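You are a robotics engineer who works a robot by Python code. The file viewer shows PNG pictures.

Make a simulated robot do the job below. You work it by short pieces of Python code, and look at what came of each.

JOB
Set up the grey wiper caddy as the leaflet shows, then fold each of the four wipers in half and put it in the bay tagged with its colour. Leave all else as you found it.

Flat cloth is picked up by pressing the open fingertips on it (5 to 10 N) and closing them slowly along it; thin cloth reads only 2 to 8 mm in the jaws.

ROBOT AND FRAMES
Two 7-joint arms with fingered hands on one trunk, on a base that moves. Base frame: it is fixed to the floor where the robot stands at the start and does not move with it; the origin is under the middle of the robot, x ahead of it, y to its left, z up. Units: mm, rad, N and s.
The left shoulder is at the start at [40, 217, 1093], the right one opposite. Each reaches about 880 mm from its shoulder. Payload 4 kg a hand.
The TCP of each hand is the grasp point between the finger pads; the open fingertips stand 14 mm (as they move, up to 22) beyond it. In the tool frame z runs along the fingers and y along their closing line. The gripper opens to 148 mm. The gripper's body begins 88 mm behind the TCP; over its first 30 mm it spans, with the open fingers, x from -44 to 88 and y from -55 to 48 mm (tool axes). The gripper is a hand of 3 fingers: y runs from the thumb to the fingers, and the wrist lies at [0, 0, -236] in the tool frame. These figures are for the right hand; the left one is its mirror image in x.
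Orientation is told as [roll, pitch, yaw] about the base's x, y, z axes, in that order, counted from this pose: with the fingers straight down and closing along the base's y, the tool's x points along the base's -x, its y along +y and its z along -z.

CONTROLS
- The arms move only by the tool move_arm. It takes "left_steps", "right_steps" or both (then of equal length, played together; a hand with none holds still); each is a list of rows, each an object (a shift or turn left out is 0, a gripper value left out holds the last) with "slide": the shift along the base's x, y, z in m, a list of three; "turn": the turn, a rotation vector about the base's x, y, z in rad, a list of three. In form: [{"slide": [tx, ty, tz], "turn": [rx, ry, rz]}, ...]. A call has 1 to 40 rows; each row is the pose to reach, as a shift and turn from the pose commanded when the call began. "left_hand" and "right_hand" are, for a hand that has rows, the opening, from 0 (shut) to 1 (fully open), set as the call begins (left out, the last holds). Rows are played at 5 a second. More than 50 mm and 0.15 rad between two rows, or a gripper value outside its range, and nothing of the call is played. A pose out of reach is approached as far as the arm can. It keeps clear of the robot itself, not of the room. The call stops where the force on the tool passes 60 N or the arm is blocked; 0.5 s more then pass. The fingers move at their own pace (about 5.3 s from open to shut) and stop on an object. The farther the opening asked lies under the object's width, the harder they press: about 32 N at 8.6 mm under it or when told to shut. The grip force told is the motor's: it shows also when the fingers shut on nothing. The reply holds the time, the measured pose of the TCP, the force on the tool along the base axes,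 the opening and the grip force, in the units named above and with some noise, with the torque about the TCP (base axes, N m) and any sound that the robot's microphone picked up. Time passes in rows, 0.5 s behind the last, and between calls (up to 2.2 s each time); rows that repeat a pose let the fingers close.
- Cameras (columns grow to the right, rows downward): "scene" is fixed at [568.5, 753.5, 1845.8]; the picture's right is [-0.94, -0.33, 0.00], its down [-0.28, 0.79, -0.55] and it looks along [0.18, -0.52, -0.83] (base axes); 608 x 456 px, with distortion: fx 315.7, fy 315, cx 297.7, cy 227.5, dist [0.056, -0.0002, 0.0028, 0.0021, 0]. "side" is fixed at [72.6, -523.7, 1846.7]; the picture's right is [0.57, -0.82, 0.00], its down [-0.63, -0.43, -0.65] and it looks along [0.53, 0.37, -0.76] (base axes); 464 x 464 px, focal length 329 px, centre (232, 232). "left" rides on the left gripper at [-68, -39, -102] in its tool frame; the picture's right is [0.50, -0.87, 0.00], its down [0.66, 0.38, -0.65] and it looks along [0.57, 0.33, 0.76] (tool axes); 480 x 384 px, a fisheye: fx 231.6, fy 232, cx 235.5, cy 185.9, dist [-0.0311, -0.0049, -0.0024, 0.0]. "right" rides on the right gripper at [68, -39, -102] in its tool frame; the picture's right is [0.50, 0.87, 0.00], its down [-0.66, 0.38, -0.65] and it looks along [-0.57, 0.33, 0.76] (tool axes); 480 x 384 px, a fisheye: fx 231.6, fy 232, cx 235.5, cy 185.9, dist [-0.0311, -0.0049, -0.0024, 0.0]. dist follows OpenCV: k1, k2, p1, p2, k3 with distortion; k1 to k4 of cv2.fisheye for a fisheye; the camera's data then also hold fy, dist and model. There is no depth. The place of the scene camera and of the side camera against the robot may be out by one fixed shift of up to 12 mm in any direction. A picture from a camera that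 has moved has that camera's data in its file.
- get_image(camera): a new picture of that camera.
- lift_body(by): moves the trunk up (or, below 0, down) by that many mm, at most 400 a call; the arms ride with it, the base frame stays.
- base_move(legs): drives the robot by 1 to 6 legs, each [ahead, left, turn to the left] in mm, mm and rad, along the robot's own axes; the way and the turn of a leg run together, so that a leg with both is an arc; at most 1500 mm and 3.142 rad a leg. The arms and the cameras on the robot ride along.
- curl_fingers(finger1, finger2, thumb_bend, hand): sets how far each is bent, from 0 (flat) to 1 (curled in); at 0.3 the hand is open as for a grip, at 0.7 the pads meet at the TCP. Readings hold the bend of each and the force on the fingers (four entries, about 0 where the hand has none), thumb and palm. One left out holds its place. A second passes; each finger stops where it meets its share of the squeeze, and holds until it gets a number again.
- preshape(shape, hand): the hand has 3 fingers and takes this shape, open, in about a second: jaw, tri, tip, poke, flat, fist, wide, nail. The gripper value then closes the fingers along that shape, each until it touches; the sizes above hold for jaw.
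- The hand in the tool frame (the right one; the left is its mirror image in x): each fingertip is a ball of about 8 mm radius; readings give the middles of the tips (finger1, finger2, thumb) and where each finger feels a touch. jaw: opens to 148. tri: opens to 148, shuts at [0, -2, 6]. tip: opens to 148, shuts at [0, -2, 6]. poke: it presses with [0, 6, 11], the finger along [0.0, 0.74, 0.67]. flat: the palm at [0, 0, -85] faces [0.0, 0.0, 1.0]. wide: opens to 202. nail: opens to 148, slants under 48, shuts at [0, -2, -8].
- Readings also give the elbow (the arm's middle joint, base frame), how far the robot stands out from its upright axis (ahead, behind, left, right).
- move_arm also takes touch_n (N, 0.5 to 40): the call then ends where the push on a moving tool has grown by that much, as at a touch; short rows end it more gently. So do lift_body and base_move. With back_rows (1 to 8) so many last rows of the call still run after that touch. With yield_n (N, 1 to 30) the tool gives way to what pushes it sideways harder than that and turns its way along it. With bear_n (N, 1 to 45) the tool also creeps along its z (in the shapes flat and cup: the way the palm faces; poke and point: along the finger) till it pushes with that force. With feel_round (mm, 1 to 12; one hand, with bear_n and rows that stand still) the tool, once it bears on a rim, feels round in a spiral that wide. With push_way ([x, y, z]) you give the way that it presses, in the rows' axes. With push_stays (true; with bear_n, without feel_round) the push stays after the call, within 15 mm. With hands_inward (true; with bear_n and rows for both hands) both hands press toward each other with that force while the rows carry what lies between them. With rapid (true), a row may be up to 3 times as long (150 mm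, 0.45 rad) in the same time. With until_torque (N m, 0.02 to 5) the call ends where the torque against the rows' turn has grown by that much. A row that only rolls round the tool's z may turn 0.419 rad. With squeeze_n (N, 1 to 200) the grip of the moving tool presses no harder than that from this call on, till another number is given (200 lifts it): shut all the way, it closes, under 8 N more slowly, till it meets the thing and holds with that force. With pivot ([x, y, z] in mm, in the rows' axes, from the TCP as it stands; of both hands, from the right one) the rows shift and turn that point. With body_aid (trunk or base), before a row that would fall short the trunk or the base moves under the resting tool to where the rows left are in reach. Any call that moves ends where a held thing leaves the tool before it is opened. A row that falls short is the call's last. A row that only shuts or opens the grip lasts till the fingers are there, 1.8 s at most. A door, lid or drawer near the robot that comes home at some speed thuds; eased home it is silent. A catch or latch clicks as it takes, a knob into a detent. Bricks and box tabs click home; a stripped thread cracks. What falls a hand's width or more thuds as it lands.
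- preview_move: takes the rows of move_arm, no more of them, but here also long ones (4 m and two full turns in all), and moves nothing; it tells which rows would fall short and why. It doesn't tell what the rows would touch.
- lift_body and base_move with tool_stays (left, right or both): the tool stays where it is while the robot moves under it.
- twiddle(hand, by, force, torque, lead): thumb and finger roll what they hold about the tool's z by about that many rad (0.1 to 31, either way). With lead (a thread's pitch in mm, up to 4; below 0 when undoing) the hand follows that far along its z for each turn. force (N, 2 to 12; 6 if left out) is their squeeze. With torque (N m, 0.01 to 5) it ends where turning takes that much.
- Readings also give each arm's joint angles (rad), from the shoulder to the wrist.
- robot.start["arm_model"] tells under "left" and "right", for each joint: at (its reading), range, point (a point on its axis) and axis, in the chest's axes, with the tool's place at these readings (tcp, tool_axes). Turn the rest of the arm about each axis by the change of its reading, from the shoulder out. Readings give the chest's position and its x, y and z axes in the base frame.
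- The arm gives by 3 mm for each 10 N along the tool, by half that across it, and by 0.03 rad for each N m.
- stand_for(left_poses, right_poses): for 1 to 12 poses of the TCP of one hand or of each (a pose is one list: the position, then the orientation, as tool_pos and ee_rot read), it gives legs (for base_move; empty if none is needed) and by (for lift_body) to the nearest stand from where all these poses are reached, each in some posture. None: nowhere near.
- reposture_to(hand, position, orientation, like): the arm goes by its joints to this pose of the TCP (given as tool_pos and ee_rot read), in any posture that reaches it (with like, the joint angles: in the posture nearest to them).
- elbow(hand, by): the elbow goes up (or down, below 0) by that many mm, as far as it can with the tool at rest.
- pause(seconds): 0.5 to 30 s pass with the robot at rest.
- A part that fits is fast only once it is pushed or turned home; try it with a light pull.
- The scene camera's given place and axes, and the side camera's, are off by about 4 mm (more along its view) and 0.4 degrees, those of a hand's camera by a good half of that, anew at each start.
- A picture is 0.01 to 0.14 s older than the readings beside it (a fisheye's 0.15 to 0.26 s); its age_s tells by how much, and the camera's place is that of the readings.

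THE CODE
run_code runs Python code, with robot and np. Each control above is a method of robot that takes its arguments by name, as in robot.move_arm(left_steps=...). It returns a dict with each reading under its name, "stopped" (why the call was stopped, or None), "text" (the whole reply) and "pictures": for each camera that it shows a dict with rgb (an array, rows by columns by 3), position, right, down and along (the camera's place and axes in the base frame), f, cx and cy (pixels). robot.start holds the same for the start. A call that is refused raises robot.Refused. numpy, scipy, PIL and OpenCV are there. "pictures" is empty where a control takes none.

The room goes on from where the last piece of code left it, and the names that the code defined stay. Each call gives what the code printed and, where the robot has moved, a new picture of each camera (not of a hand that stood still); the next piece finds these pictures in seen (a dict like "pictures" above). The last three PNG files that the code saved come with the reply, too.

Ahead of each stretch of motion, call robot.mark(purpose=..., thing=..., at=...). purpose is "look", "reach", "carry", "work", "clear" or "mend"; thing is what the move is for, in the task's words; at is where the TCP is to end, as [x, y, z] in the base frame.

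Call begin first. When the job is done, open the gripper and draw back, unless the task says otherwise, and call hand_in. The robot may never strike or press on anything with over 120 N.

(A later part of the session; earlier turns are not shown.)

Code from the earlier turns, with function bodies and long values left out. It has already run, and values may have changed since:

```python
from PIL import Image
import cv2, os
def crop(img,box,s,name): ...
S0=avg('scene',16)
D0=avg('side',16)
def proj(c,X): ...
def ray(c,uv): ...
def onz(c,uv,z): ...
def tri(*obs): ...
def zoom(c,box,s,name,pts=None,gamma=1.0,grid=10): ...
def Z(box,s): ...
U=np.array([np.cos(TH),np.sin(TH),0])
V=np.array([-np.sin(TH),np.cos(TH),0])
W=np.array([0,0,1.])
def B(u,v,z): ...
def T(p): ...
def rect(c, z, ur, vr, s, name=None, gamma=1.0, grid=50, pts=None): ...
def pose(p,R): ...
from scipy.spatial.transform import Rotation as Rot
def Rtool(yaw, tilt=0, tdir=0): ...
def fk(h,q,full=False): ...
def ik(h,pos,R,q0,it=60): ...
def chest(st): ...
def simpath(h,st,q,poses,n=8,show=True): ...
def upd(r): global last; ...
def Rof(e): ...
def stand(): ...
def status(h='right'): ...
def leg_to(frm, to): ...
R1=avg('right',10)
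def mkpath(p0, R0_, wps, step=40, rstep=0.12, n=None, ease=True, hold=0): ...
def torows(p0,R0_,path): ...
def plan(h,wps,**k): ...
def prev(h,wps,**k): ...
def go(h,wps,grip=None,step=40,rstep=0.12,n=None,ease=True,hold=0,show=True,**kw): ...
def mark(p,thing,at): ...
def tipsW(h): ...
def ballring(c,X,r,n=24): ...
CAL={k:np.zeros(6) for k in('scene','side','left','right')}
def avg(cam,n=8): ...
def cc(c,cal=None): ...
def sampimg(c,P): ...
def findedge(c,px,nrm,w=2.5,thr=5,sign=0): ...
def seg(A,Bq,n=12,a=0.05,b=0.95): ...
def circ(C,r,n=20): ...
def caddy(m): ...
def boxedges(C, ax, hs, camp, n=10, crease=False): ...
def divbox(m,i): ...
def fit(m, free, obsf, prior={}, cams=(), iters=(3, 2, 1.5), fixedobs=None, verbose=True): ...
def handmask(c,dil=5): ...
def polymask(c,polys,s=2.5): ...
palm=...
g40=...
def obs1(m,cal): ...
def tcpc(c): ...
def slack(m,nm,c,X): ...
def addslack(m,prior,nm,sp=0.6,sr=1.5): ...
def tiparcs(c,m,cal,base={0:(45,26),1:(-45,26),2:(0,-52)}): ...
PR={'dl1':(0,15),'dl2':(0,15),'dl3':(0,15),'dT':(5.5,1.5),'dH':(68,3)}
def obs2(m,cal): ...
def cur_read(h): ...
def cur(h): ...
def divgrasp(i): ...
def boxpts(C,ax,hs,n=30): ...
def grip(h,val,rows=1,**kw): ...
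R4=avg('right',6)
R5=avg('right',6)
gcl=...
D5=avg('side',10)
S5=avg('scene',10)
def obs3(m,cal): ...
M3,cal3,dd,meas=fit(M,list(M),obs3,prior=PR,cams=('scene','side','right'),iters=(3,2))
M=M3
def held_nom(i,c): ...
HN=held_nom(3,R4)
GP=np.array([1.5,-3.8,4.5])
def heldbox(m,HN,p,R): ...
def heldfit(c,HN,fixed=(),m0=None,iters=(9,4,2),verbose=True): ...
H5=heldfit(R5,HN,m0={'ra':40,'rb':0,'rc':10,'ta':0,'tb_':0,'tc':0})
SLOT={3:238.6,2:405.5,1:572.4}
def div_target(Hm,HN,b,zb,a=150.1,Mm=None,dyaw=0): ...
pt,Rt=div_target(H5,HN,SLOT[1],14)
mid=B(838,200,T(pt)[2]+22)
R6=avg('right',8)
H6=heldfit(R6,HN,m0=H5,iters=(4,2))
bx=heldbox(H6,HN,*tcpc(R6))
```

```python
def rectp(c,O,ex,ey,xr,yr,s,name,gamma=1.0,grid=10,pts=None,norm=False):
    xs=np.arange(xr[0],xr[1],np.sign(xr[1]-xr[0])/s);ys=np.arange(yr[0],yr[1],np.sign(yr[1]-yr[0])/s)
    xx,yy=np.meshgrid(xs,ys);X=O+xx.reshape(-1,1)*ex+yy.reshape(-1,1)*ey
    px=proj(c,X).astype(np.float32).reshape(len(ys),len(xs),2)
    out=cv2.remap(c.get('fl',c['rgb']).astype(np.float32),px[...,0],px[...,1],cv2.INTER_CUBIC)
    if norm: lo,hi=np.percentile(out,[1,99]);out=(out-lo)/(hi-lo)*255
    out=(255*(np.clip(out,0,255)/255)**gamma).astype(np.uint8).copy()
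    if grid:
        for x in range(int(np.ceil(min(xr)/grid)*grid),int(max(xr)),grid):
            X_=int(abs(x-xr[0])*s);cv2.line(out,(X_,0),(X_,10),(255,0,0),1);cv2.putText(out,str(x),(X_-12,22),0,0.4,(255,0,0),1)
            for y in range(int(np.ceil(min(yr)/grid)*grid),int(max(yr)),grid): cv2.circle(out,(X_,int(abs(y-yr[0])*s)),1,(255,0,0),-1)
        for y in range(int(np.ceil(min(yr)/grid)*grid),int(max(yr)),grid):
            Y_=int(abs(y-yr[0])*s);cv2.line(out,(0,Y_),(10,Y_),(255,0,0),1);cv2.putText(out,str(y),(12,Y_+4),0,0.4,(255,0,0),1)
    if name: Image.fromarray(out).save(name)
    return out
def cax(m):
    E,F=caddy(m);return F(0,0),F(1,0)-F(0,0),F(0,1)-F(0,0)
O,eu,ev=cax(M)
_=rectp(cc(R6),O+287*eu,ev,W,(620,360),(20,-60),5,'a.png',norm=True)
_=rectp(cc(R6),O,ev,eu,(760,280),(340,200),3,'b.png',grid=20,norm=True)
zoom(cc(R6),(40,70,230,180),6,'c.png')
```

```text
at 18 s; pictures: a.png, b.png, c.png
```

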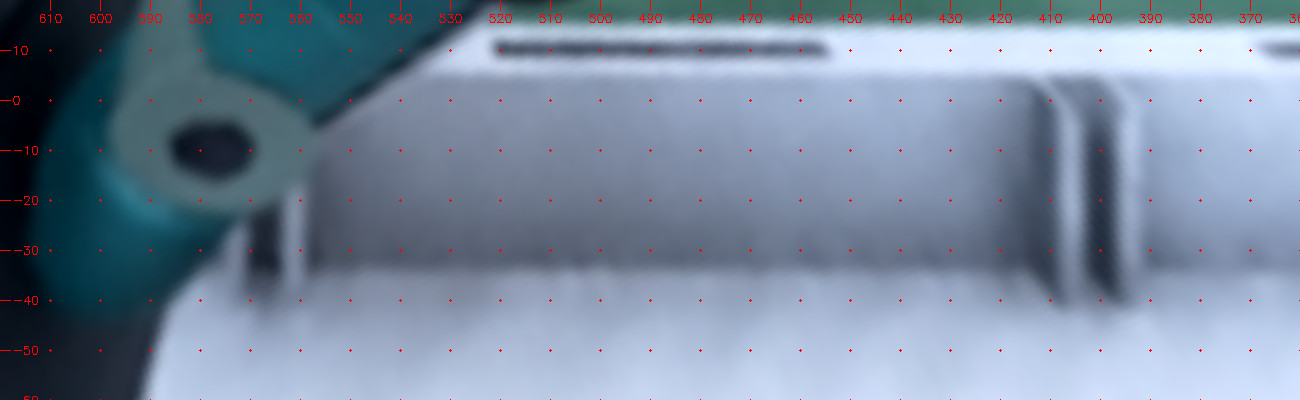

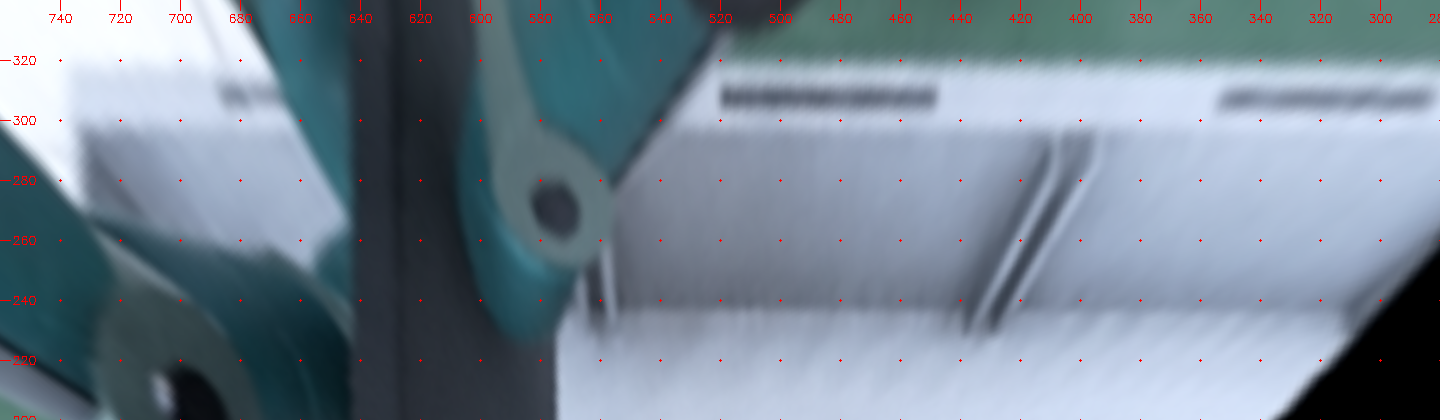

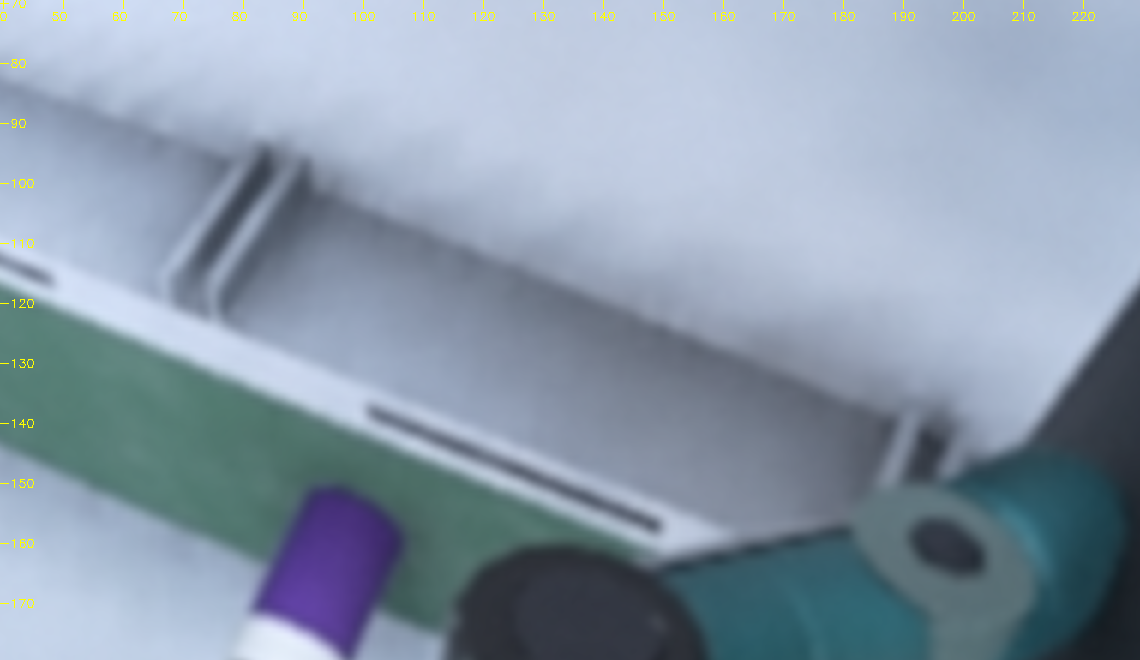

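```python
M.update({'s3':238.6,'pit':166.,'gi':4.0,'go':7.5,'rd':8.5,'ta_':306.5,'tl':36.,'tw':3.,'fd':40.,'tlw':4.5,'tb':20.6})
_caddy0=caddy
def caddy(m):
    E,F=_caddy0(m)
    if 's3' not in m: return E,F
    Lu,Lv=m['Lu'],m['Lv'];ab=Lu-m['tb']
    E['iL']=seg(F(m['tf'],Lv-m['tlw']),F(ab,Lv-m['tlw']),16)
    E['fB']=seg(F(ab,m['wb'],-m['fd']),F(ab,Lv,-m['fd']),30,.01,.98)
    E['fL']=seg(F(m['tf'],Lv-m['tlw'],-m['fd']),F(ab,Lv-m['tlw'],-m['fd']),16)
    for k in (3,2,1):
        s=m['s3']+(3-k)*m['pit']
        for sg in(-1,1):
            E['rb',k,sg,'i']=seg(F(ab-m['rd'],s+sg*m['gi'],-m['fd']),F(ab-m['rd'],s+sg*m['gi'],0),8,.1,.85)
            E['rb',k,sg,'o']=seg(F(ab-m['rd'],s+sg*m['go'],-m['fd']),F(ab-m['rd'],s+sg*m['go'],0),8,.1,.85)
    for k in (4,3,2,1):
        t=m['s3']+(3.5-k)*m['pit']
        for sg in(-1,1):
            E['tl',k,sg]=seg(F(m['ta_']+sg*m['tw'],t-m['tl']),F(m['ta_']+sg*m['tw'],t+m['tl']),6,.15,.85)
            E['te',k,sg]=seg(F(m['ta_']-0.5,t+sg*m['tl']),F(m['ta_']+0.5,t+sg*m['tl']),3)
    return E,F
def ribobs(c,E,ks,nm,m,w=1): 
    return [(c,('rb',k,sg,io),slack(m,nm,c,E['rb',k,sg,io][0]),E['rb',k,sg,io][1],{'ws':0.5,'w':w}) for k in ks for sg in(-1,1) for io in 'io']
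def tsobs(c,E,ks,nm,m,w=1,long=False):
    return [(c,(t,k,sg),slack(m,nm,c,E[t,k,sg][0]),E[t,k,sg][1],{'w':w,'ws':1 if t=='te' else 0.4}) for k in ks for sg in(-1,1) for t in (('te','tl') if long else ('te',))]
addslack(M,PR,'R6');M['R6_0']=0
for i,x in enumerate(-3.7*V): M['R6_%d'%i]=x
PR.update({'tb':(20.6,2),'tlw':(4.5,0.3),'rd':(8.5,1),'tw':(3,1),'ta_':(306.5,2)})
def obs4(m,cal):
    o=obs3(m,cal);E,F=caddy(m)
    for k in ('oB','iB','iL','oL','fB','fL'): o.append((R6,k,slack(m,'R6',R6,E[k][0]),E[k][1],{'ws':0.6,'thr':3}))
    o+=ribobs(R6,E,(1,2),'R6',m)+tsobs(R6,E,(2,3),'R6',m)
    o+=tsobs(S0,E,(1,2,3,4),'',m,0.6)+tsobs(D0,E,(2,3,4),'',m,0.6)+tsobs(R1,E,(4,),'R1',m)+tsobs(R5,E,(4,),'R5',m,0.6)
    o.append((R1,'iB',slack(m,'R1',R1,E['iB'][0]),E['iB'][1],{'sel':np.arange(30)<6}))
    return o
M4,cal4,dd,meas=fit(M,list(M),obs4,prior=PR,cams=('scene','side','right'),iters=(3,2.5))
for k,r in dd.items():
    if len(r) and (k[1] in(id(R6)%1000,) or k[2][0]=='te'): print(k,len(r),'%.2f %.2f'%(np.median(r),np.median(np.abs(r))))
```

```text
{'u0': '684.0±0.5', 'v0': '-162.4±0.5', 'zt': '864.8±0.6', 'psi': '-5.2±1.3', 'Lu': '314.7±0.6', 'Lv': '738.0±1.1', 'tf': '4.5±0.0', 'tb': '21.7±0.4', 'wb': '74.4±0.2', 'hv': '37.5±0.2', 'hu1': '248.9±0.5', 'hu2': '148.6±0.3', 'hu3': '49.1±0.2', 'hr1': '24.1±0.1', 'hr2': '20.7±0.1', 'hr3': '17.6±0.1', 'dzt': '897.3±0.6', 'dH': '70.8±2.1', 'dL': '285.5±0.9', 'dT': '5.5±0.1', 'du1': '855.8±0.9', 'dv1': '-326.8±0.6', 'dy1': '-110.8±2.2', 'dl1': '-1.3±8.3', 'du2': '851.5±1.1', 'dv2': '-376.7±0.5', 'dy2': '-112.8±1.8', 'dl2': '7.1±6.7', 'du3': '844.9±1.1', 'dv3': '-426.2±0.5', 'dy3': '-109.8±1.4', 'dl3': '-0.5±8.0', 'tr': '8.5±0.2', 'R1_0': '0.7±0.5', 'R1_1': '0.8±0.4', 'R1_2': '-0.5±0.5', 'R1_3': '-0.8±1.2', 'R1_4': '1.4±1.3', 'R1_5':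 '0.4±1.2', 'R2_0': '-1.6±0.7', 'R2_1': '-0.2±0.5', 'R2_2': '-0.4±0.6', 'R2_3': '-0.2±1.3', 'R2_4': '0.6±1.5', 'R2_5': '-1.4±1.3', 'R0_0': '0.0±1.7', 'R0_1': '-1.1±1.3', 'R0_2': '0.2±1.3', 'R0_3': '-1.0±1.9', 'R0_4': '-0.4±1.7', 'R0_5': '-0.1±1.7', 'R4_0': '-0.1±0.5', 'R4_1': '-0.4±0.5', 'R4_2': '0.1±0.4', 'R4_3': '-1.6±1.1', 'R4_4': '0.6±1.1', 'R4_5': '1.1±1.1', 'R5_0': '-0.2±0.5', 'R5_1': '-0.0±0.5', 'R5_2': '0.2±0.5', 'R5_3': '0.4±1.3', 'R5_4': '-0.4±1.2', 'R5_5': '0.3±1.3', 's3': '239.1±0.4', 'pit': '164.8±0.3', 'gi': '3.4±0.2', 'go': '8.0±0.2', 'rd': '10.5±0.6', 'ta_': '306.5±2.0', 'tl': '35.7±0.3', 'tw': '3.0±1.0', 'fd': '40.2±0.2', 'tlw': '4.6±0.2', 'R6_0': '-0.2±0.6', 'R6_1': '-0.3±0.6', 'R6_2': '0.2±0.5', 'R6_3': '0.2±1.1', 'R6_4': '-0.5±1.2', 'R6_5': '-0.7±1.3'}
scene [-12.69  -6.33   6.89   3.71   9.22  -3.19]
side [ 5.11 -4.74  8.24 -1.83  4.56  1.22]
right [ 1.26 -0.32 -3.13 -0.79  3.4   1.86]
('right', 984, 'oB') 12 -0.10 0.14
('right', 984, 'iB') 10 -0.24 0.24
('right', 984, 'iL') 9 -0.20 0.20
('right', 984, 'oL') 9 0.03 0.08
('right', 984, 'fB') 13 0.16 0.20
('right', 984, 'fL') 10 0.12 0.12
('right', 984, ('rb', 1, -1, 'i')) 2 -0.24 0.24
('right', 984, ('rb', 1, -1, 'o')) 3 0.03 0.08
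('right', 984, ('rb', 1, 1, 'i')) 1 0.42 0.42
('right', 984, ('rb', 2, -1, 'i')) 8 0.01 0.06
('right', 984, ('rb', 2, -1, 'o')) 7 -0.03 0.03
('right', 984, ('rb', 2, 1, 'i')) 8 -0.13 0.13
('right', 984, ('rb', 2, 1, 'o')) 8 0.06 0.07
('right', 984, ('te', 2, -1)) 3 0.03 0.07
('right', 984, ('te', 3, -1)) 3 0.31 0.31
('right', 984, ('te', 3, 1)) 1 0.49 0.49
('scene', 920, ('te', 1, -1)) 3 0.02 0.02
('scene', 920, ('te', 1, 1)) 3 0.40 0.40
('scene', 920, ('te', 2, -1)) 3 -0.02 0.02
('scene', 920, ('te', 2, 1)) 3 0.22 0.22
('scene', 920, ('te', 3, -1)) 3 -0.07 0.07
('scene', 920, ('te', 3, 1)) 3 0.05 0.05
('scene', 920, ('te', 4, -1)) 3 -0.23 0.23
('scene', 920, ('te', 4, 1)) 3 0.09 0.09
('side', 496, ('te', 2, 1)) 3 -0.33 0.33
('side', 496, ('te', 3, -1)) 3 0.76 0.76
('side', 496, ('te', 3, 1)) 3 -0.09 0.09
('side', 496, ('te', 4, -1)) 3 -0.31 0.31
('side', 496, ('te', 4, 1)) 3 0.16 0.16
('right', 144, ('te', 4, -1)) 3 0.03 0.03
('right', 280, ('te', 4, 1)) 3 0.09 0.09
at 18 s; pictures: none, as the robot has not moved
```

```python
CAL.update(cal4);M=M4
HN=held_nom(3,R4)
H6=heldfit(R6,HN,m0=H6,iters=(3,2))
def slotb(k): return M['s3']+(3-k)*M['pit']
AC=(M['tf']+M['Lu']-M['tb'])/2
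def rel(Hm,HN,c,k):
    C,ax,hs=heldbox(Hm,HN,*tcpc(c));O,eu,ev=cax(M);out=[]
    for s in(-1,1):
        X=C+s*hs[0]*ax[0]-hs[2]*ax[2]-O;out.append([X@eu-(M['tf'] if s<0 else M['Lu']-M['tb']),X@ev-slotb(k),X[2]])
    print('near,far bottom corners rel (du,dv,dz):',np.array(out).round(1).tolist(),'lean',round(float(ax[2]@ev),3))
rel(H6,HN,R6,1)
p1,R1_=div_target(H6,HN,slotb(1),6,AC);p2,_=div_target(H6,HN,slotb(1),-7,AC)
mark('carry','divider',p2-33*W)
r=go('right',[(p1,R1_),(p1-2*W,R1_),(p2,R1_)],step=5,hold=1,touch_n=5)
R7=avg('right',6);polymask(R7,gcl)
H7=heldfit(R7,HN,m0=H6,iters=(5,3,2));rel(H7,HN,R7,1)
zoom(cc(R7),(140,0,480,270),3.5,'a.png',pts=boxpts(*heldbox(H7,HN,*tcpc(R7))),gamma=0.7,grid=20)
```

```text
{'ra': '-29.5±2.5', 'rb': '-8.0±2.5', 'rc': '23.1±1.5', 'ta': '0.2±0.7', 'tb_': '0.4±0.2', 'tc': '-0.3±0.3'}
{(0, -1, -1): (14, 0.12), (0, -1, 1): (19, 0.4), (0, 1, 1): (19, 0.39), (2, 1, -1): (7, 0.1)}
near,far bottom corners rel (du,dv,dz): [[1.6, 3.7, 12.3], [-1.3, 6.7, 13.4]] lean 0.004
["right joints allow a turn about the tool's z of: [1.745, -4.887]"]
right t 20.5 T [833.4 407.8 913.8] zdir [ 0.41  0.02 -0.91] ydir [0.03 1.   0.03] F [-0.3 -0.6 -2.8] tq [ 0.1  -0.12  0.06] gap 8.1 gf 31.9 stop None
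   q [1.23 0.   0.49 1.05 1.64 2.2  1.21] elb [520. 278. 998.] tips [[6.7, 4.3, 3.0], [-2.5, 4.0, 5.1], [0.6, -11.3, 4.8]] stand [102.4  87.2  55.1] chestz 1093.2
{'ra': '-30.2±2.6', 'rb': '14.3±2.3', 'rc': '20.4±1.5', 'ta': '0.2±0.7', 'tb_': '0.4±0.2', 'tc': '-0.1±0.3'}
{(0, -1, -1): (15, 0.01), (0, -1, 1): (21, 0.52), (0, 1, 1): (19, 0.28), (2, 1, -1): (6, 0.11)}
near,far bottom corners rel (du,dv,dz): [[-0.7, -0.1, -3.3], [-3.7, -0.2, -10.8]] lean -0.003
at 21 s; pictures: scene, right, side, a.png
```

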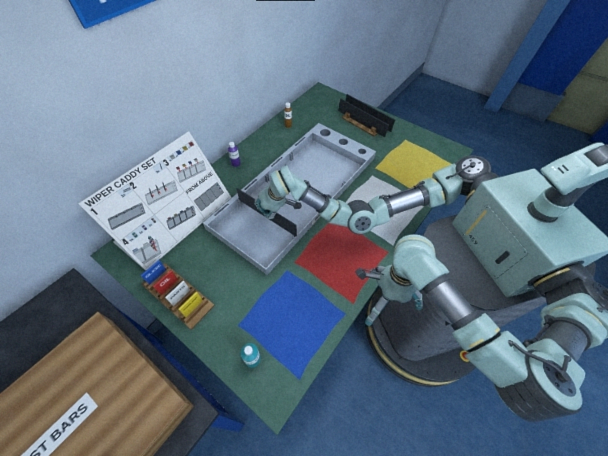

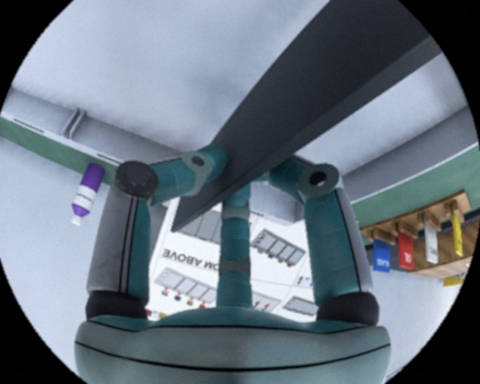

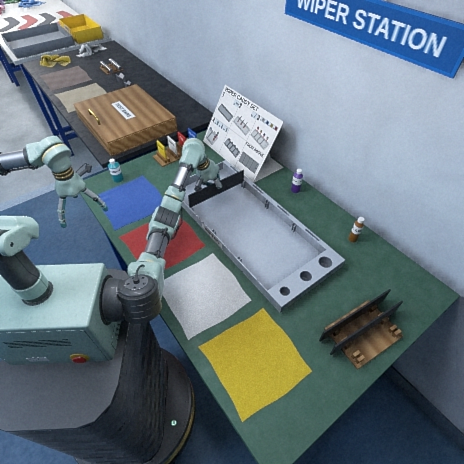

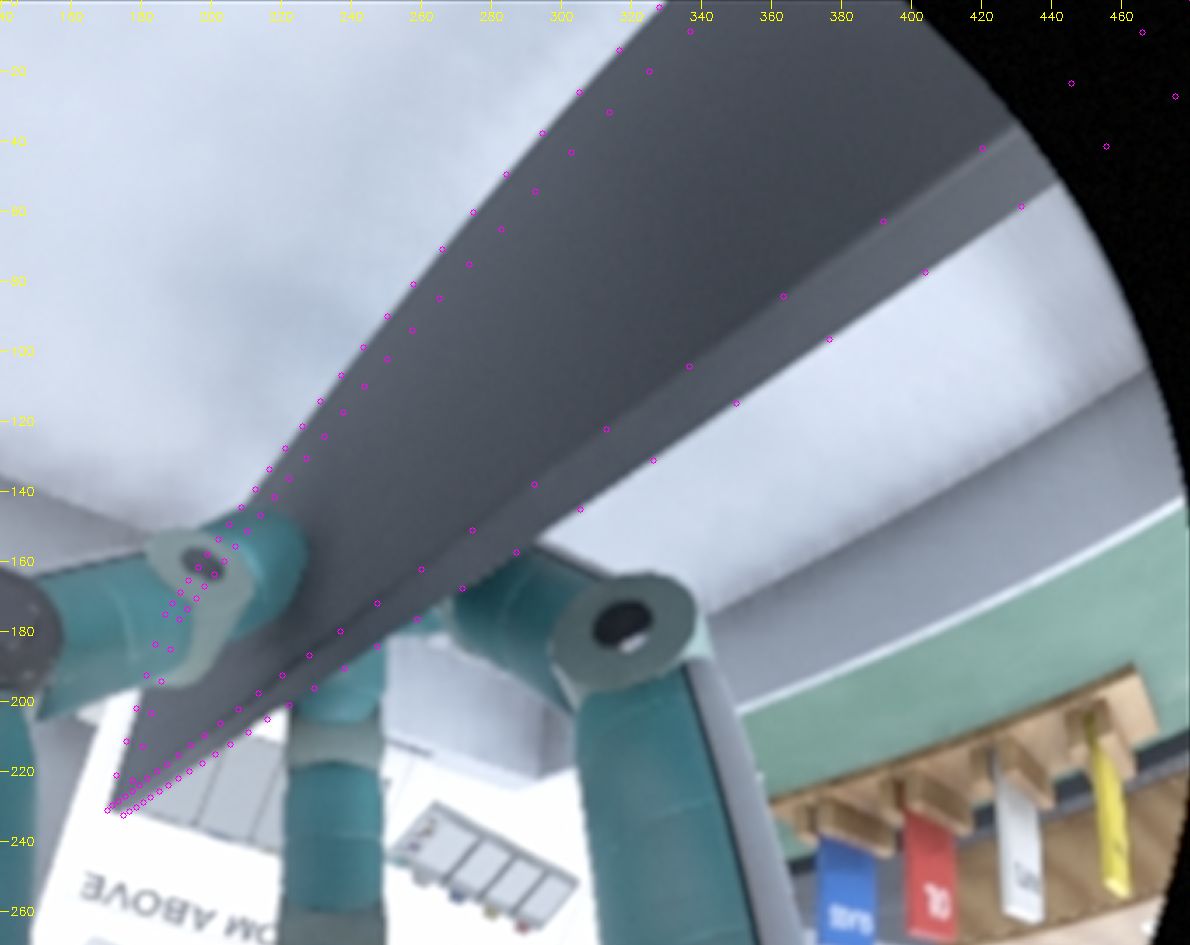

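```python
D7=avg('side',16);S7=avg('scene',16)
bx=heldbox(H7,HN,*tcpc(R7))
O,eu,ev=cax(M);E,F=caddy(M)
P0=F(5,slotb(1));print(proj(cc(S7),P0),proj(cc(D7),P0))
rp=[F(a,slotb(1)+s*5.7,0) for a in (4.5,9,14) for s in(-1,1)]+[F(0,slotb(1)+x,0) for x in range(-40,41,10)]
o=[]
for c,(x,y) in ((S7,proj(cc(S7),P0)[0]),(S0,proj(cc(S7),P0)[0]),(D7,proj(cc(D7),P0)[0]),(D0,proj(cc(D7),P0)[0])):
    x=int(x);y=int(y);zoom(cc(c),(x-18,y-22,x+18,y+12),16,'t.png',pts=(boxpts(*bx,n=30) if c in (S7,D7) else [])+rp if False else rp+(boxpts(*bx,n=30) if (c is S7 or c is D7) else []));o.append(np.array(Image.open('t.png')))
Image.fromarray(np.vstack([np.hstack(o[:2]),np.hstack(o[2:])])).save('a.png')
_=rectp(cc(R1),O,ev,eu,(270,180),(30,-15),12,'b.png',grid=5,norm=True)
os.remove('t.png')
```

```text
[[295.47 235.48]] [[189.49 206.84]]
at 21 s; pictures: a.png, b.png
```

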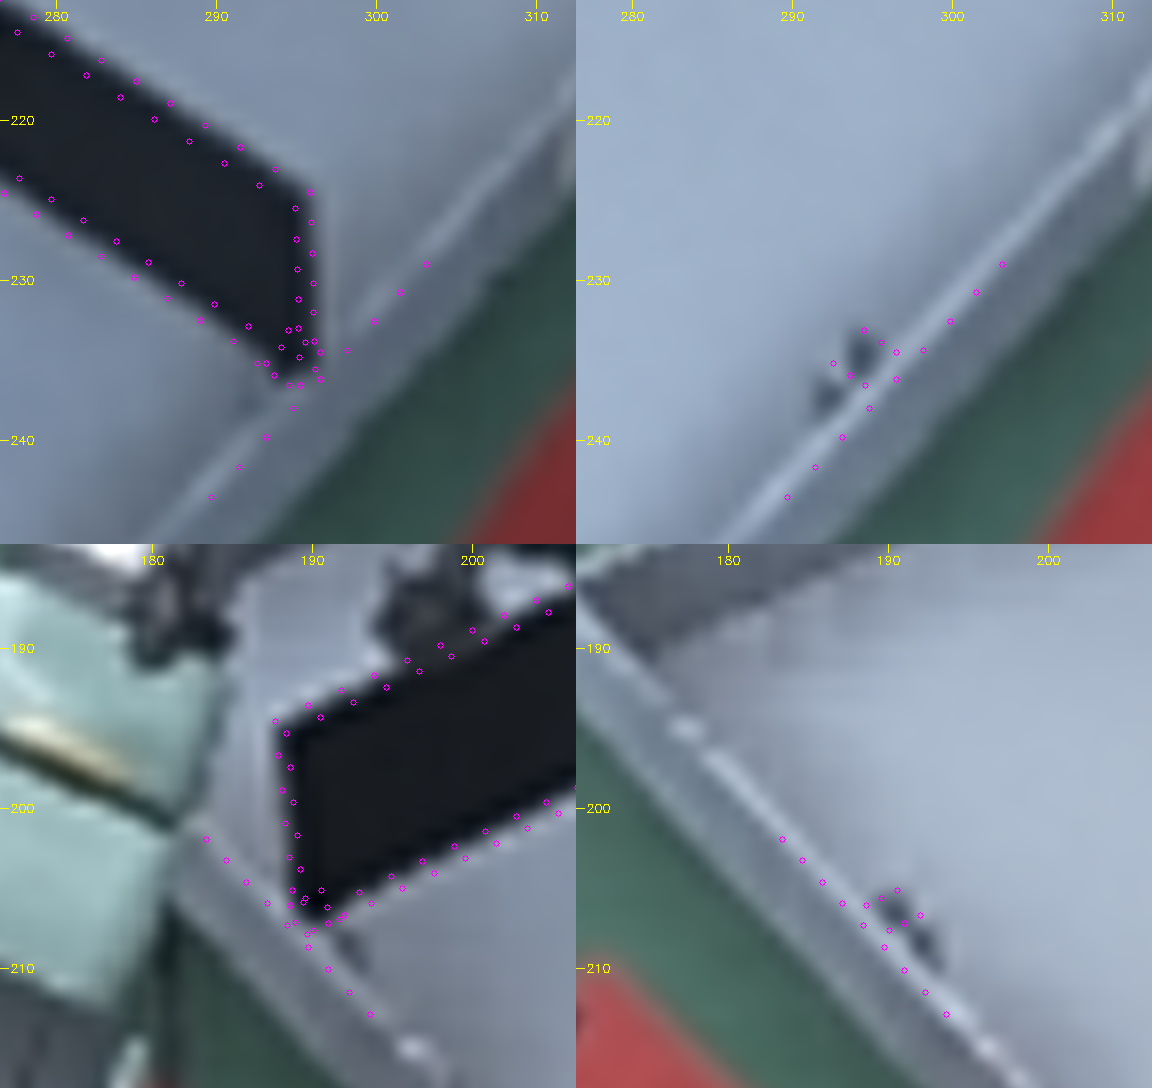

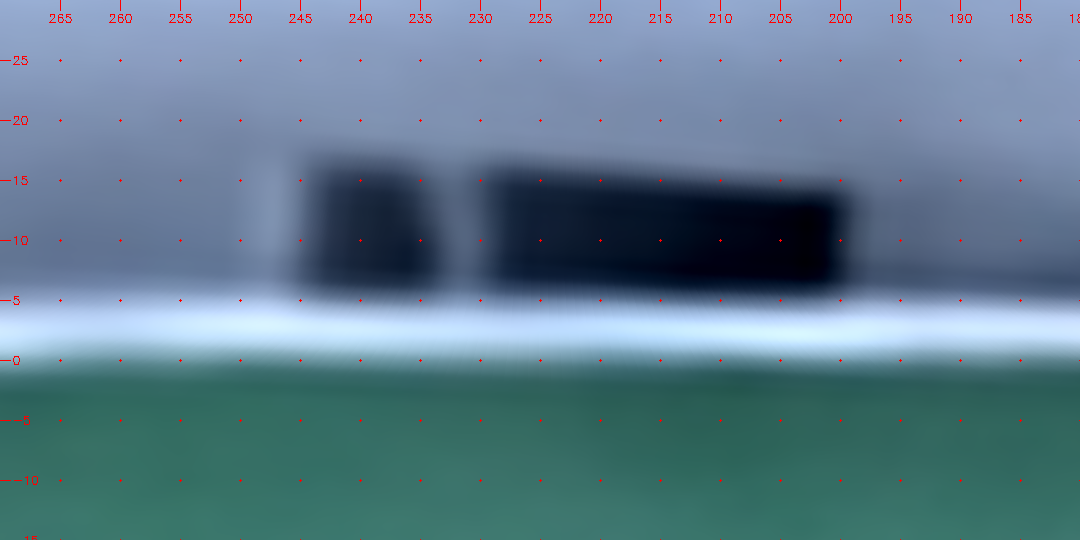

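```python
p,R=cur('right')
p2,R2_=div_target(H7,HN,slotb(1),-17,AC+0.3);print(T(p),T(p2))
mark('carry','divider',p2-23*W)
r=go('right',[(p+2.8*U+0.5*W,R),(p2,R2_)],step=3.5,hold=1,touch_n=5)
R8=avg('right',6);polymask(R8,gcl)
H8=heldfit(R8,HN,m0=H7,iters=(5,3,2));rel(H8,HN,R8,1)
```

```text
[833.38 407.8  913.76] [834.41 408.11 903.79]
["right joints allow a turn about the tool's z of: [1.745, -4.887]"]
right t 22.3 T [834.4 407.8 903.5] zdir [ 0.43  0.01 -0.9 ] ydir [0.03 1.   0.03] F [-0.  -0.5 -3.4] tq [ 0.12 -0.31  0.06] gap 8.1 gf 32.3 stop None
   q [ 1.2  -0.01  0.48  1.07  1.66  2.16  1.24] elb [515. 278. 988.] tips [[6.7, 4.3, 3.0], [-2.5, 4.0, 5.1], [0.6, -11.3, 4.8]] stand [102.4  87.2  55.1] chestz 1093.2
{'ra': '-27.5±2.7', 'rb': '7.2±2.4', 'rc': '16.9±1.5', 'ta': '0.2±0.7', 'tb_': '0.4±0.2', 'tc': '-0.1±0.3'}
{(0, -1, -1): (14, 0.11), (0, -1, 1): (16, 0.49), (0, 1, 1): (19, 0.17), (2, 1, -1): (6, 0.09)}
near,far bottom corners rel (du,dv,dz): [[1.9, 0.3, -17.7], [-1.1, -1.0, -16.8]] lean -0.0
at 22 s; pictures: scene, right, side
```

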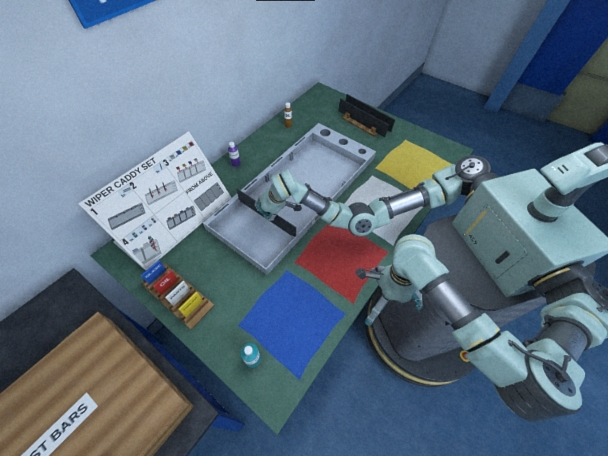

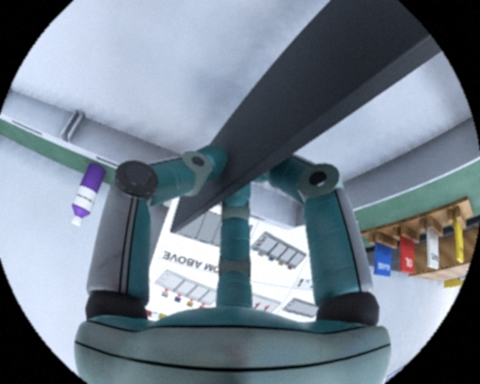

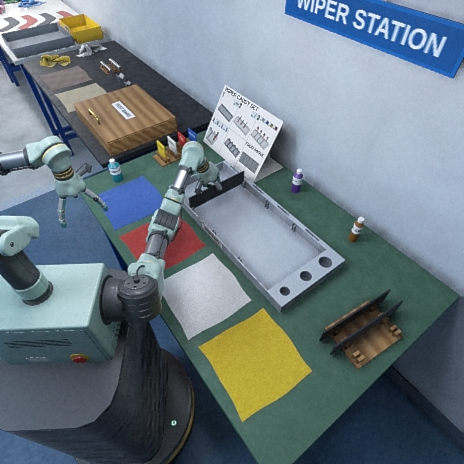

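```python
p,R=cur('right')
mark('work','divider',p-23*W)
r=go('right',[(p-28*W,R)],step=4,touch_n=12)
print(r['text'])
R9=avg('right',6);polymask(R9,gcl)
H9=heldfit(R9,HN,m0=H8,iters=(5,3,2));rel(H9,HN,R9,1)
```

```text
["right joints allow a turn about the tool's z of: [1.571, -4.887]"]
right t 24.6 T [834.6 407.9 877. ] zdir [ 0.43  0.01 -0.9 ] ydir [0.03 1.   0.03] F [ 1.1 -0.8 -1.3] tq [ 0.15 -0.1   0.09] gap 8.1 gf 32.0 stop None
   q [ 1.16 -0.01  0.5   1.07  1.71  2.09  1.29] elb [512. 274. 972.] tips [[6.7, 4.3, 3.0], [-2.5, 4.0, 5.1], [0.6, -11.3, 4.8]] stand [102.4  87.2  55.1] chestz 1093.2
clock: 24.6
left_tool_pos: [451.0, 366.0, 1023.1]
left_ee_rot: [0.002, 0.002, 0.644]
left_contact_force: [0.4, -0.4, -1.2]
left_wrist_torque: [0.07, 0.08, 0.02]
left_finger_gap: 148.0
left_finger_force: 0.0
left_shape: jaw
left_bend: [0.3, 0.3, 0.3]
left_finger forces: [0.0, 0.0, 0.1, 0.0, 0.1, 0.1]
left_fingertips: [[-70.8, 40.5, 5.8], [70.2, 41.2, 6.0], [0.7, -81.6, 5.9]]
left_joint angles: [1.984, 0.38, -1.599, 1.745, -1.831, 1.993, -0.855]
left_elbow: [221.0, 526.0, 1234.0]
right_tool_pos: [920.9, 123.2, 877.4]
right_ee_rot: [0.033, -0.447, -0.363]
right_contact_force: [0.8, -1.1, -1.3]
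right_wrist_torque: [0.11, -0.14, 0.09]
right_finger_gap: 8.1
right_finger_force: 32.0
right_shape: jaw
right_bend: [0.71, 0.71, 0.67]
right_finger forces: [0.1, 0.1, 0.1, 0.0, 29.4, 0.0]
right_fingertips: [[6.7, 4.3, 3.0], [-2.5, 4.0, 5.1], [0.6, -11.3, 4.8]]
right_touch: [-, -, [0.5, -6.5, 4.4]]
right_joint angles: [1.159, -0.009, 0.496, 1.073, 1.71, 2.093, 1.293]
right_elbow: [572.0, 99.0, 972.0]
right joints allow a turn about the tool's z of: [1.571, -4.887]
trunk travel left (down, up): [-263.0, 242.0]
robot x, y, heading: [124.7, 50.4, 0.64]
stands out: [720.0, 280.0, 380.0, 440.0]
chest position: [131.4, 53.4, 1093.2]
chest axes: [[0.8004, 0.5994, -0.0052], [-0.5994, 0.8005, 0.0003], [0.0043, 0.0028, 1.0]]
{'ra': '-32.8±2.8', 'rb': '6.6±2.5', 'rc': '19.3±1.6', 'ta': '0.2±0.7', 'tb_': '0.4±0.2', 'tc': '-0.1±0.3'}
{(0, -1, -1): (14, 0.11), (0, -1, 1): (17, 0.65), (0, 1, 1): (19, 0.19), (2, 1, -1): (5, 0.11)}
near,far bottom corners rel (du,dv,dz): [[2.1, -0.1, -44.4], [-0.8, -0.8, -43.2]] lean 0.004
at 25 s; pictures: scene, right, side
```

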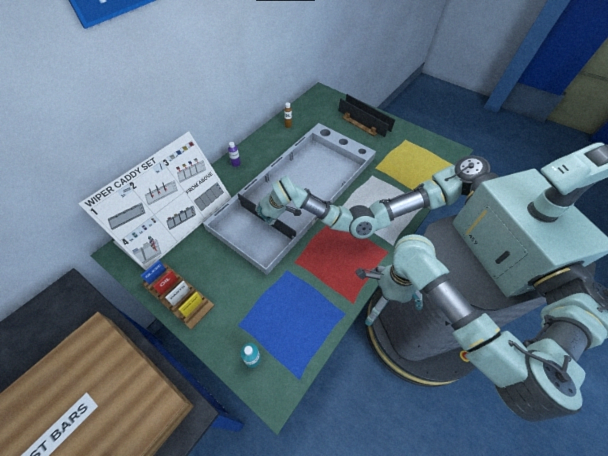

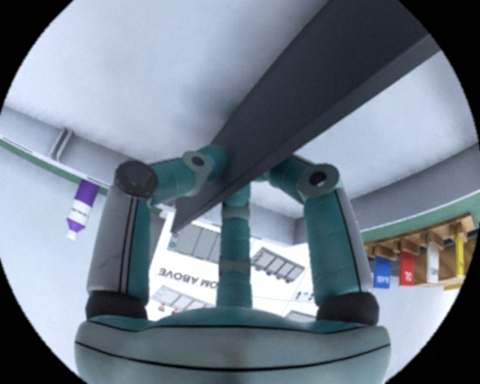

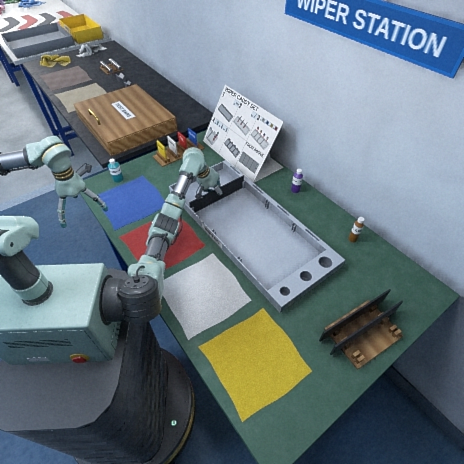

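```python
p,R=cur('right')
r=go('right',[(p-7*W,R)],step=1.7,ease=False,touch_n=11)
print([l for l in r['text'].split('\n') if 'sound' in l.lower() or 'stop' in l.lower()])
R10=avg('right',6);polymask(R10,gcl)
H10=heldfit(R10,HN,m0=H9,iters=(5,3,2));rel(H10,HN,R10,1)
```

```text
["right joints allow a turn about the tool's z of: [1.571, -4.887]"]
right t 25.8 T [834.5 407.9 876.5] zdir [ 0.44  0.01 -0.9 ] ydir [0.03 1.   0.03] F [1.4 0.3 7.8] tq [ 0.04 -0.15  0.07] gap 8.1 gf 32.5 stop None
   q [ 1.15 -0.01  0.5   1.08  1.72  2.08  1.3 ] elb [511. 274. 970.] tips [[6.7, 4.3, 3.0], [-4.1, 3.6, 5.3], [0.2, -11.2, 4.0]] stand [102.4  87.2  55.1] chestz 1093.3
[]
{'ra': '-32.8±2.9', 'rb': '12.2±2.4', 'rc': '18.4±1.6', 'ta': '0.2±0.7', 'tb_': '0.5±0.2', 'tc': '0.2±0.3'}
{(0, -1, -1): (14, 0.15), (0, -1, 1): (17, 0.62), (0, 1, 1): (19, 0.18), (2, 1, -1): (5, 0.12)}
near,far bottom corners rel (du,dv,dz): [[2.3, 0.1, -45.1], [-0.7, -0.8, -43.0]] lean 0.004
at 26 s; pictures: scene, side
```

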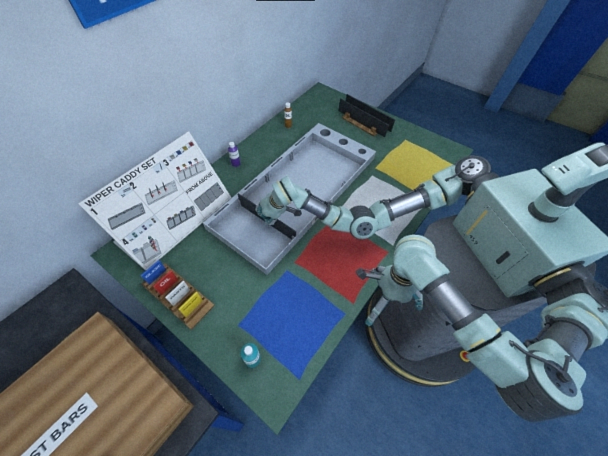

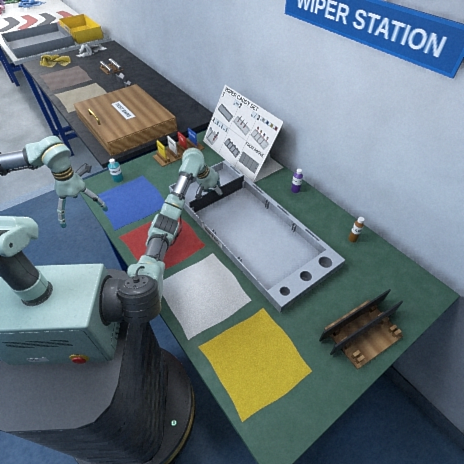

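```python
p,R=cur('right')
r=go('right',[(p-6*W,R)],step=2,ease=False,touch_n=11)
p,R=cur('right');print(T(p))
r=go('right',[(p+15*W,R)],step=3,ease=False,hold=1)
p,R=cur('right');print(T(p))
```

```text
["right joints allow a turn about the tool's z of: [1.571, -4.887]"]
right t 26.7 T [834.3 407.7 875.7] zdir [ 0.45  0.01 -0.89] ydir [0.03 1.   0.03] F [ 1.8  0.1 16.3] tq [ 0.08 -0.16  0.12] gap 8.5 gf 32.0 stop None
   q [ 1.15 -0.01  0.5   1.08  1.72  2.06  1.31] elb [510. 274. 969.] tips [[5.6, 3.6, 1.7], [-4.1, 3.6, 5.3], [0.2, -11.2, 4.0]] stand [102.4  87.2  55.1] chestz 1093.3
[834.3  407.69 875.73]
["right joints allow a turn about the tool's z of: [1.571, -4.887]"]
right t 28.7 T [834.6 407.8 878.9] zdir [ 0.44  0.01 -0.9 ] ydir [0.03 1.   0.03] F [ 0.4 -0.9 -4.2] tq [ 0.15 -0.23  0.07] gap 8.5 gf 32.5 stop None
   q [ 1.16 -0.01  0.5   1.08  1.7   2.09  1.29] elb [510. 275. 972.] tips [[6.0, 4.5, 2.9], [-3.3, 3.8, 5.6], [0.2, -11.2, 4.0]] stand [102.4  87.2  55.1] chestz 1093.2
[834.6  407.83 878.86]
at 29 s; pictures: scene, side
```

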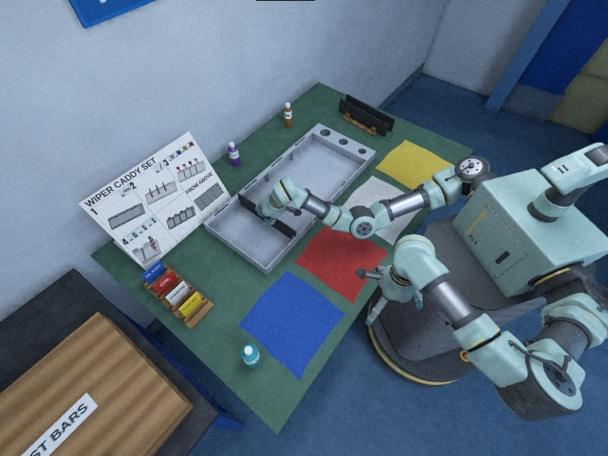

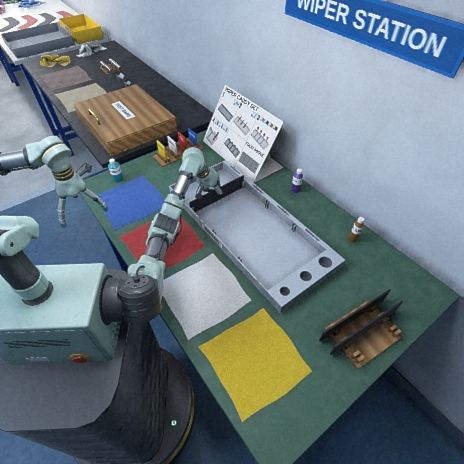

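```python
p,R=cur('right')
mark('clear','divider',p+50*W)
r=go('right',[(p-2.5*W,R)],n=1,show=False)
r=grip('right',36/148)
pg,Rg=divgrasp(2);pg=pg+1.0*W
mark('reach','divider',pg)
p,R=cur('right')
r=go('right',[(p+45*W,R),(B(836,330,948),R),(B(846,-310,950),Rg),(pg+42*W,Rg),(pg,Rg)],step=44,hold=1)
print(T(pg))
R11=avg('right',6);polymask(R11,g40);D11=avg('side',10);S11=avg('scene',10)
zoom(cc(R11),(140,0,480,270),3.5,'a.png',pts=boxpts(*divbox(M,1))+boxpts(*divbox(M,2)),gamma=0.7,grid=20)
```

```text
["right joints allow a turn about the tool's z of: [1.571, -4.887]"]
right t 30.8 T [834.3 407.7 876.1] zdir [ 0.44  0.01 -0.9 ] ydir [0.03 1.   0.03] F [ 0.1 -0.6 -1.3] tq [ 0.09 -0.05  0.06] gap 36.3 gf 0.2 stop None
   q [ 1.16 -0.01  0.5   1.08  1.71  2.09  1.29] elb [509. 275. 971.] tips [[22.8, 12.0, 6.5], [-21.8, 12.3, 5.7], [0.1, -26.5, 5.7]] stand [102.4  87.2  55.1] chestz 1093.2
   ff [0.0, 0.0, 0.0, 0.1, 0.0, 0.1] bend [0.61, 0.6, 0.6]
["right joints allow a turn about the tool's z of: [3.142, -2.793]"]
right t 36.3 T [ 849.9 -373.7  883.3] zdir [ 0.42 -0.05 -0.91] ydir [ 0.11  0.99 -0.  ] F [-0.1 -0.8 -2.3] tq [ 0.1  -0.17  0.08] gap 36.6 gf 0.1 stop None
   q [ 1.27  1.15  1.6   1.18  1.57  1.94 -0.24] elb [ 655. -103. 1056.] tips [[22.1, 13.4, 5.8], [-21.8, 12.3, 5.7], [0.1, -26.5, 5.7]] stand [102.4  87.2  55.1] chestz 1092.5
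[ 849.4  -372.88  883.44]
at 36 s; pictures: scene, right, side, a.png
```

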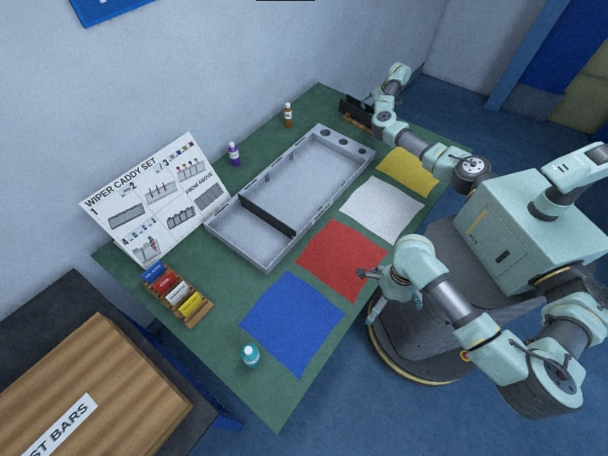

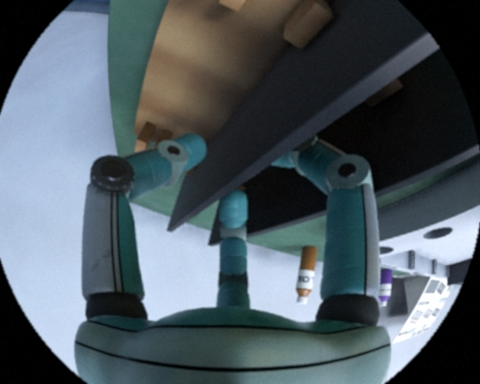

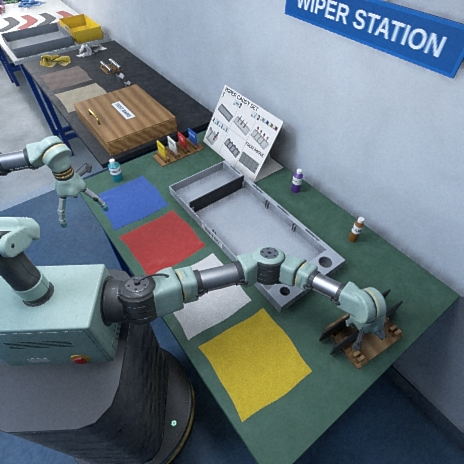

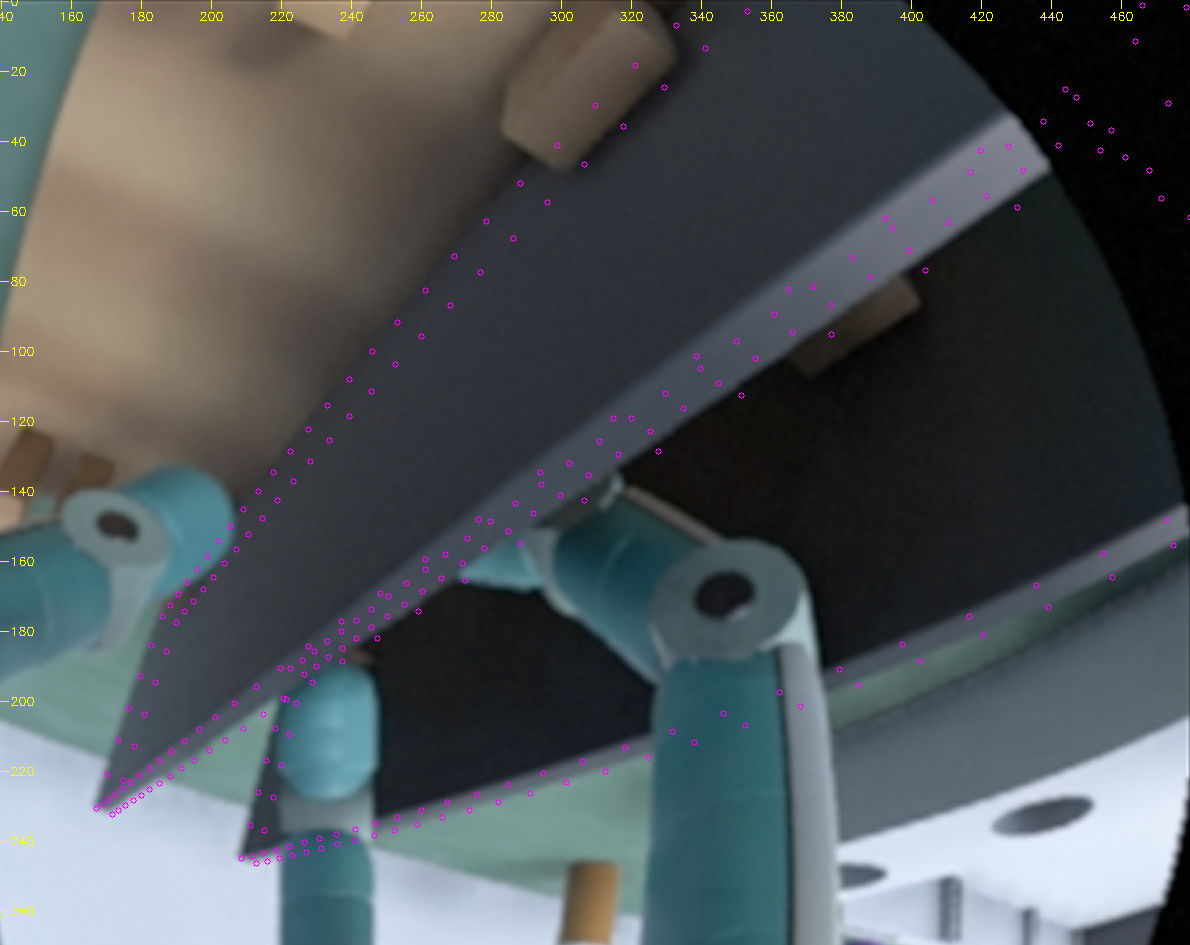

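```python
M['dH']=68.
def fetch_div(i,k):
    global HN,Hc,Rc
    r=grip('right',0)
    c=avg('right',4);polymask(c,gcl);HN=held_nom(i,c)
    Hc=heldfit(c,HN,iters=(4,2),verbose=False);print({a:round(b,1) for a,b in Hc.items()})
    g=dict(Hc);g['ra']+=-20;g['rc']+=15;g['rb']+=-5
    pt,Rt=div_target(g,HN,slotb(k),13,AC+0.7)
    p,R=cur('right');mark('carry','divider',pt-53*W)
    tp=T(p);tt=T(pt)
    r=go('right',[(p+45*W,R),(B(tp[0],tp[1]+25,968),R),(B(tt[0],tt[1]-90,955),Rt),(pt,Rt)],step=42,hold=1)
    Rc=avg('right',8);polymask(Rc,gcl)
    Hc=heldfit(Rc,HN,m0=g,iters=(8,4,2));rel(Hc,HN,Rc,k)
    O,eu,ev=cax(M)
    _=rectp(cc(Rc),O+(M['Lu']-M['tb']-M['rd'])*eu,ev,W,(slotb(k)+30,slotb(k)-200),(15,-50),5,'a.png',norm=True)
    zoom(cc(Rc),(140,0,480,270),3.5,'b.png',pts=boxpts(*heldbox(Hc,HN,*tcpc(Rc))),gamma=0.7,grid=20)
    print(slotb(k),slotb(k+1))
fetch_div(2,2)
```

```text
right t 38.5 T [ 850.2 -373.2  882.7] zdir [ 0.42 -0.05 -0.91] ydir [ 0.11  0.99 -0.  ] F [-0.6 -1.7 -1.6] tq [ 0.12 -0.18  0.1 ] gap 6.3 gf 32.0 stop None
   q [ 1.27  1.14  1.6   1.18  1.57  1.94 -0.24] elb [ 656. -102. 1056.] tips [[5.1, 4.2, 4.0], [-3.7, 4.4, 4.9], [0.2, -10.6, 5.5]] stand [102.4  87.2  55.1] chestz 1092.5
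   ff [0.1, 0.0, 0.0, 0.0, 29.9, 0.0] bend [0.71, 0.71, 0.67]
{'ra': np.float64(-30.5), 'rb': np.float64(-5.4), 'rc': np.float64(-0.3), 'ta': np.float64(0.1), 'tb_': np.float64(-0.0), 'tc': np.float64(-0.0)}
["right joints allow a turn about the tool's z of: [2.618, -3.665]"]
right t 43.5 T [833.9 243.4 931.7] zdir [ 0.41  0.03 -0.91] ydir [0.02 1.   0.04] F [-0.4 -0.9 -2.7] tq [ 0.16 -0.17  0.08] gap 6.3 gf 32.3 stop None
   q [ 1.19 -0.01  0.81  1.62  1.29  2.41  0.46] elb [518. 272. 978.] tips [[5.1, 4.2, 4.0], [-3.7, 4.4, 4.9], [0.2, -10.6, 5.5]] stand [102.4  87.2  55.1] chestz 1093.2
{'ra': '-23.2±2.9', 'rb': '-7.7±2.4', 'rc': '-4.1±1.6', 'ta': '0.2±0.7', 'tb_': '0.3±0.2', 'tc': '-0.2±0.3'}
{(0, -1, -1): (15, 0.08), (0, -1, 1): (16, 0.69), (0, 1, 1): (19, 0.17), (2, 1, -1): (6, 0.05)}
near,far bottom corners rel (du,dv,dz): [[1.9, 4.4, 14.3], [-1.2, -1.6, 11.9]] lean -0.029
403.8299105229597 239.07577520008005
at 44 s; pictures: scene, right, side, a.png, b.png
```

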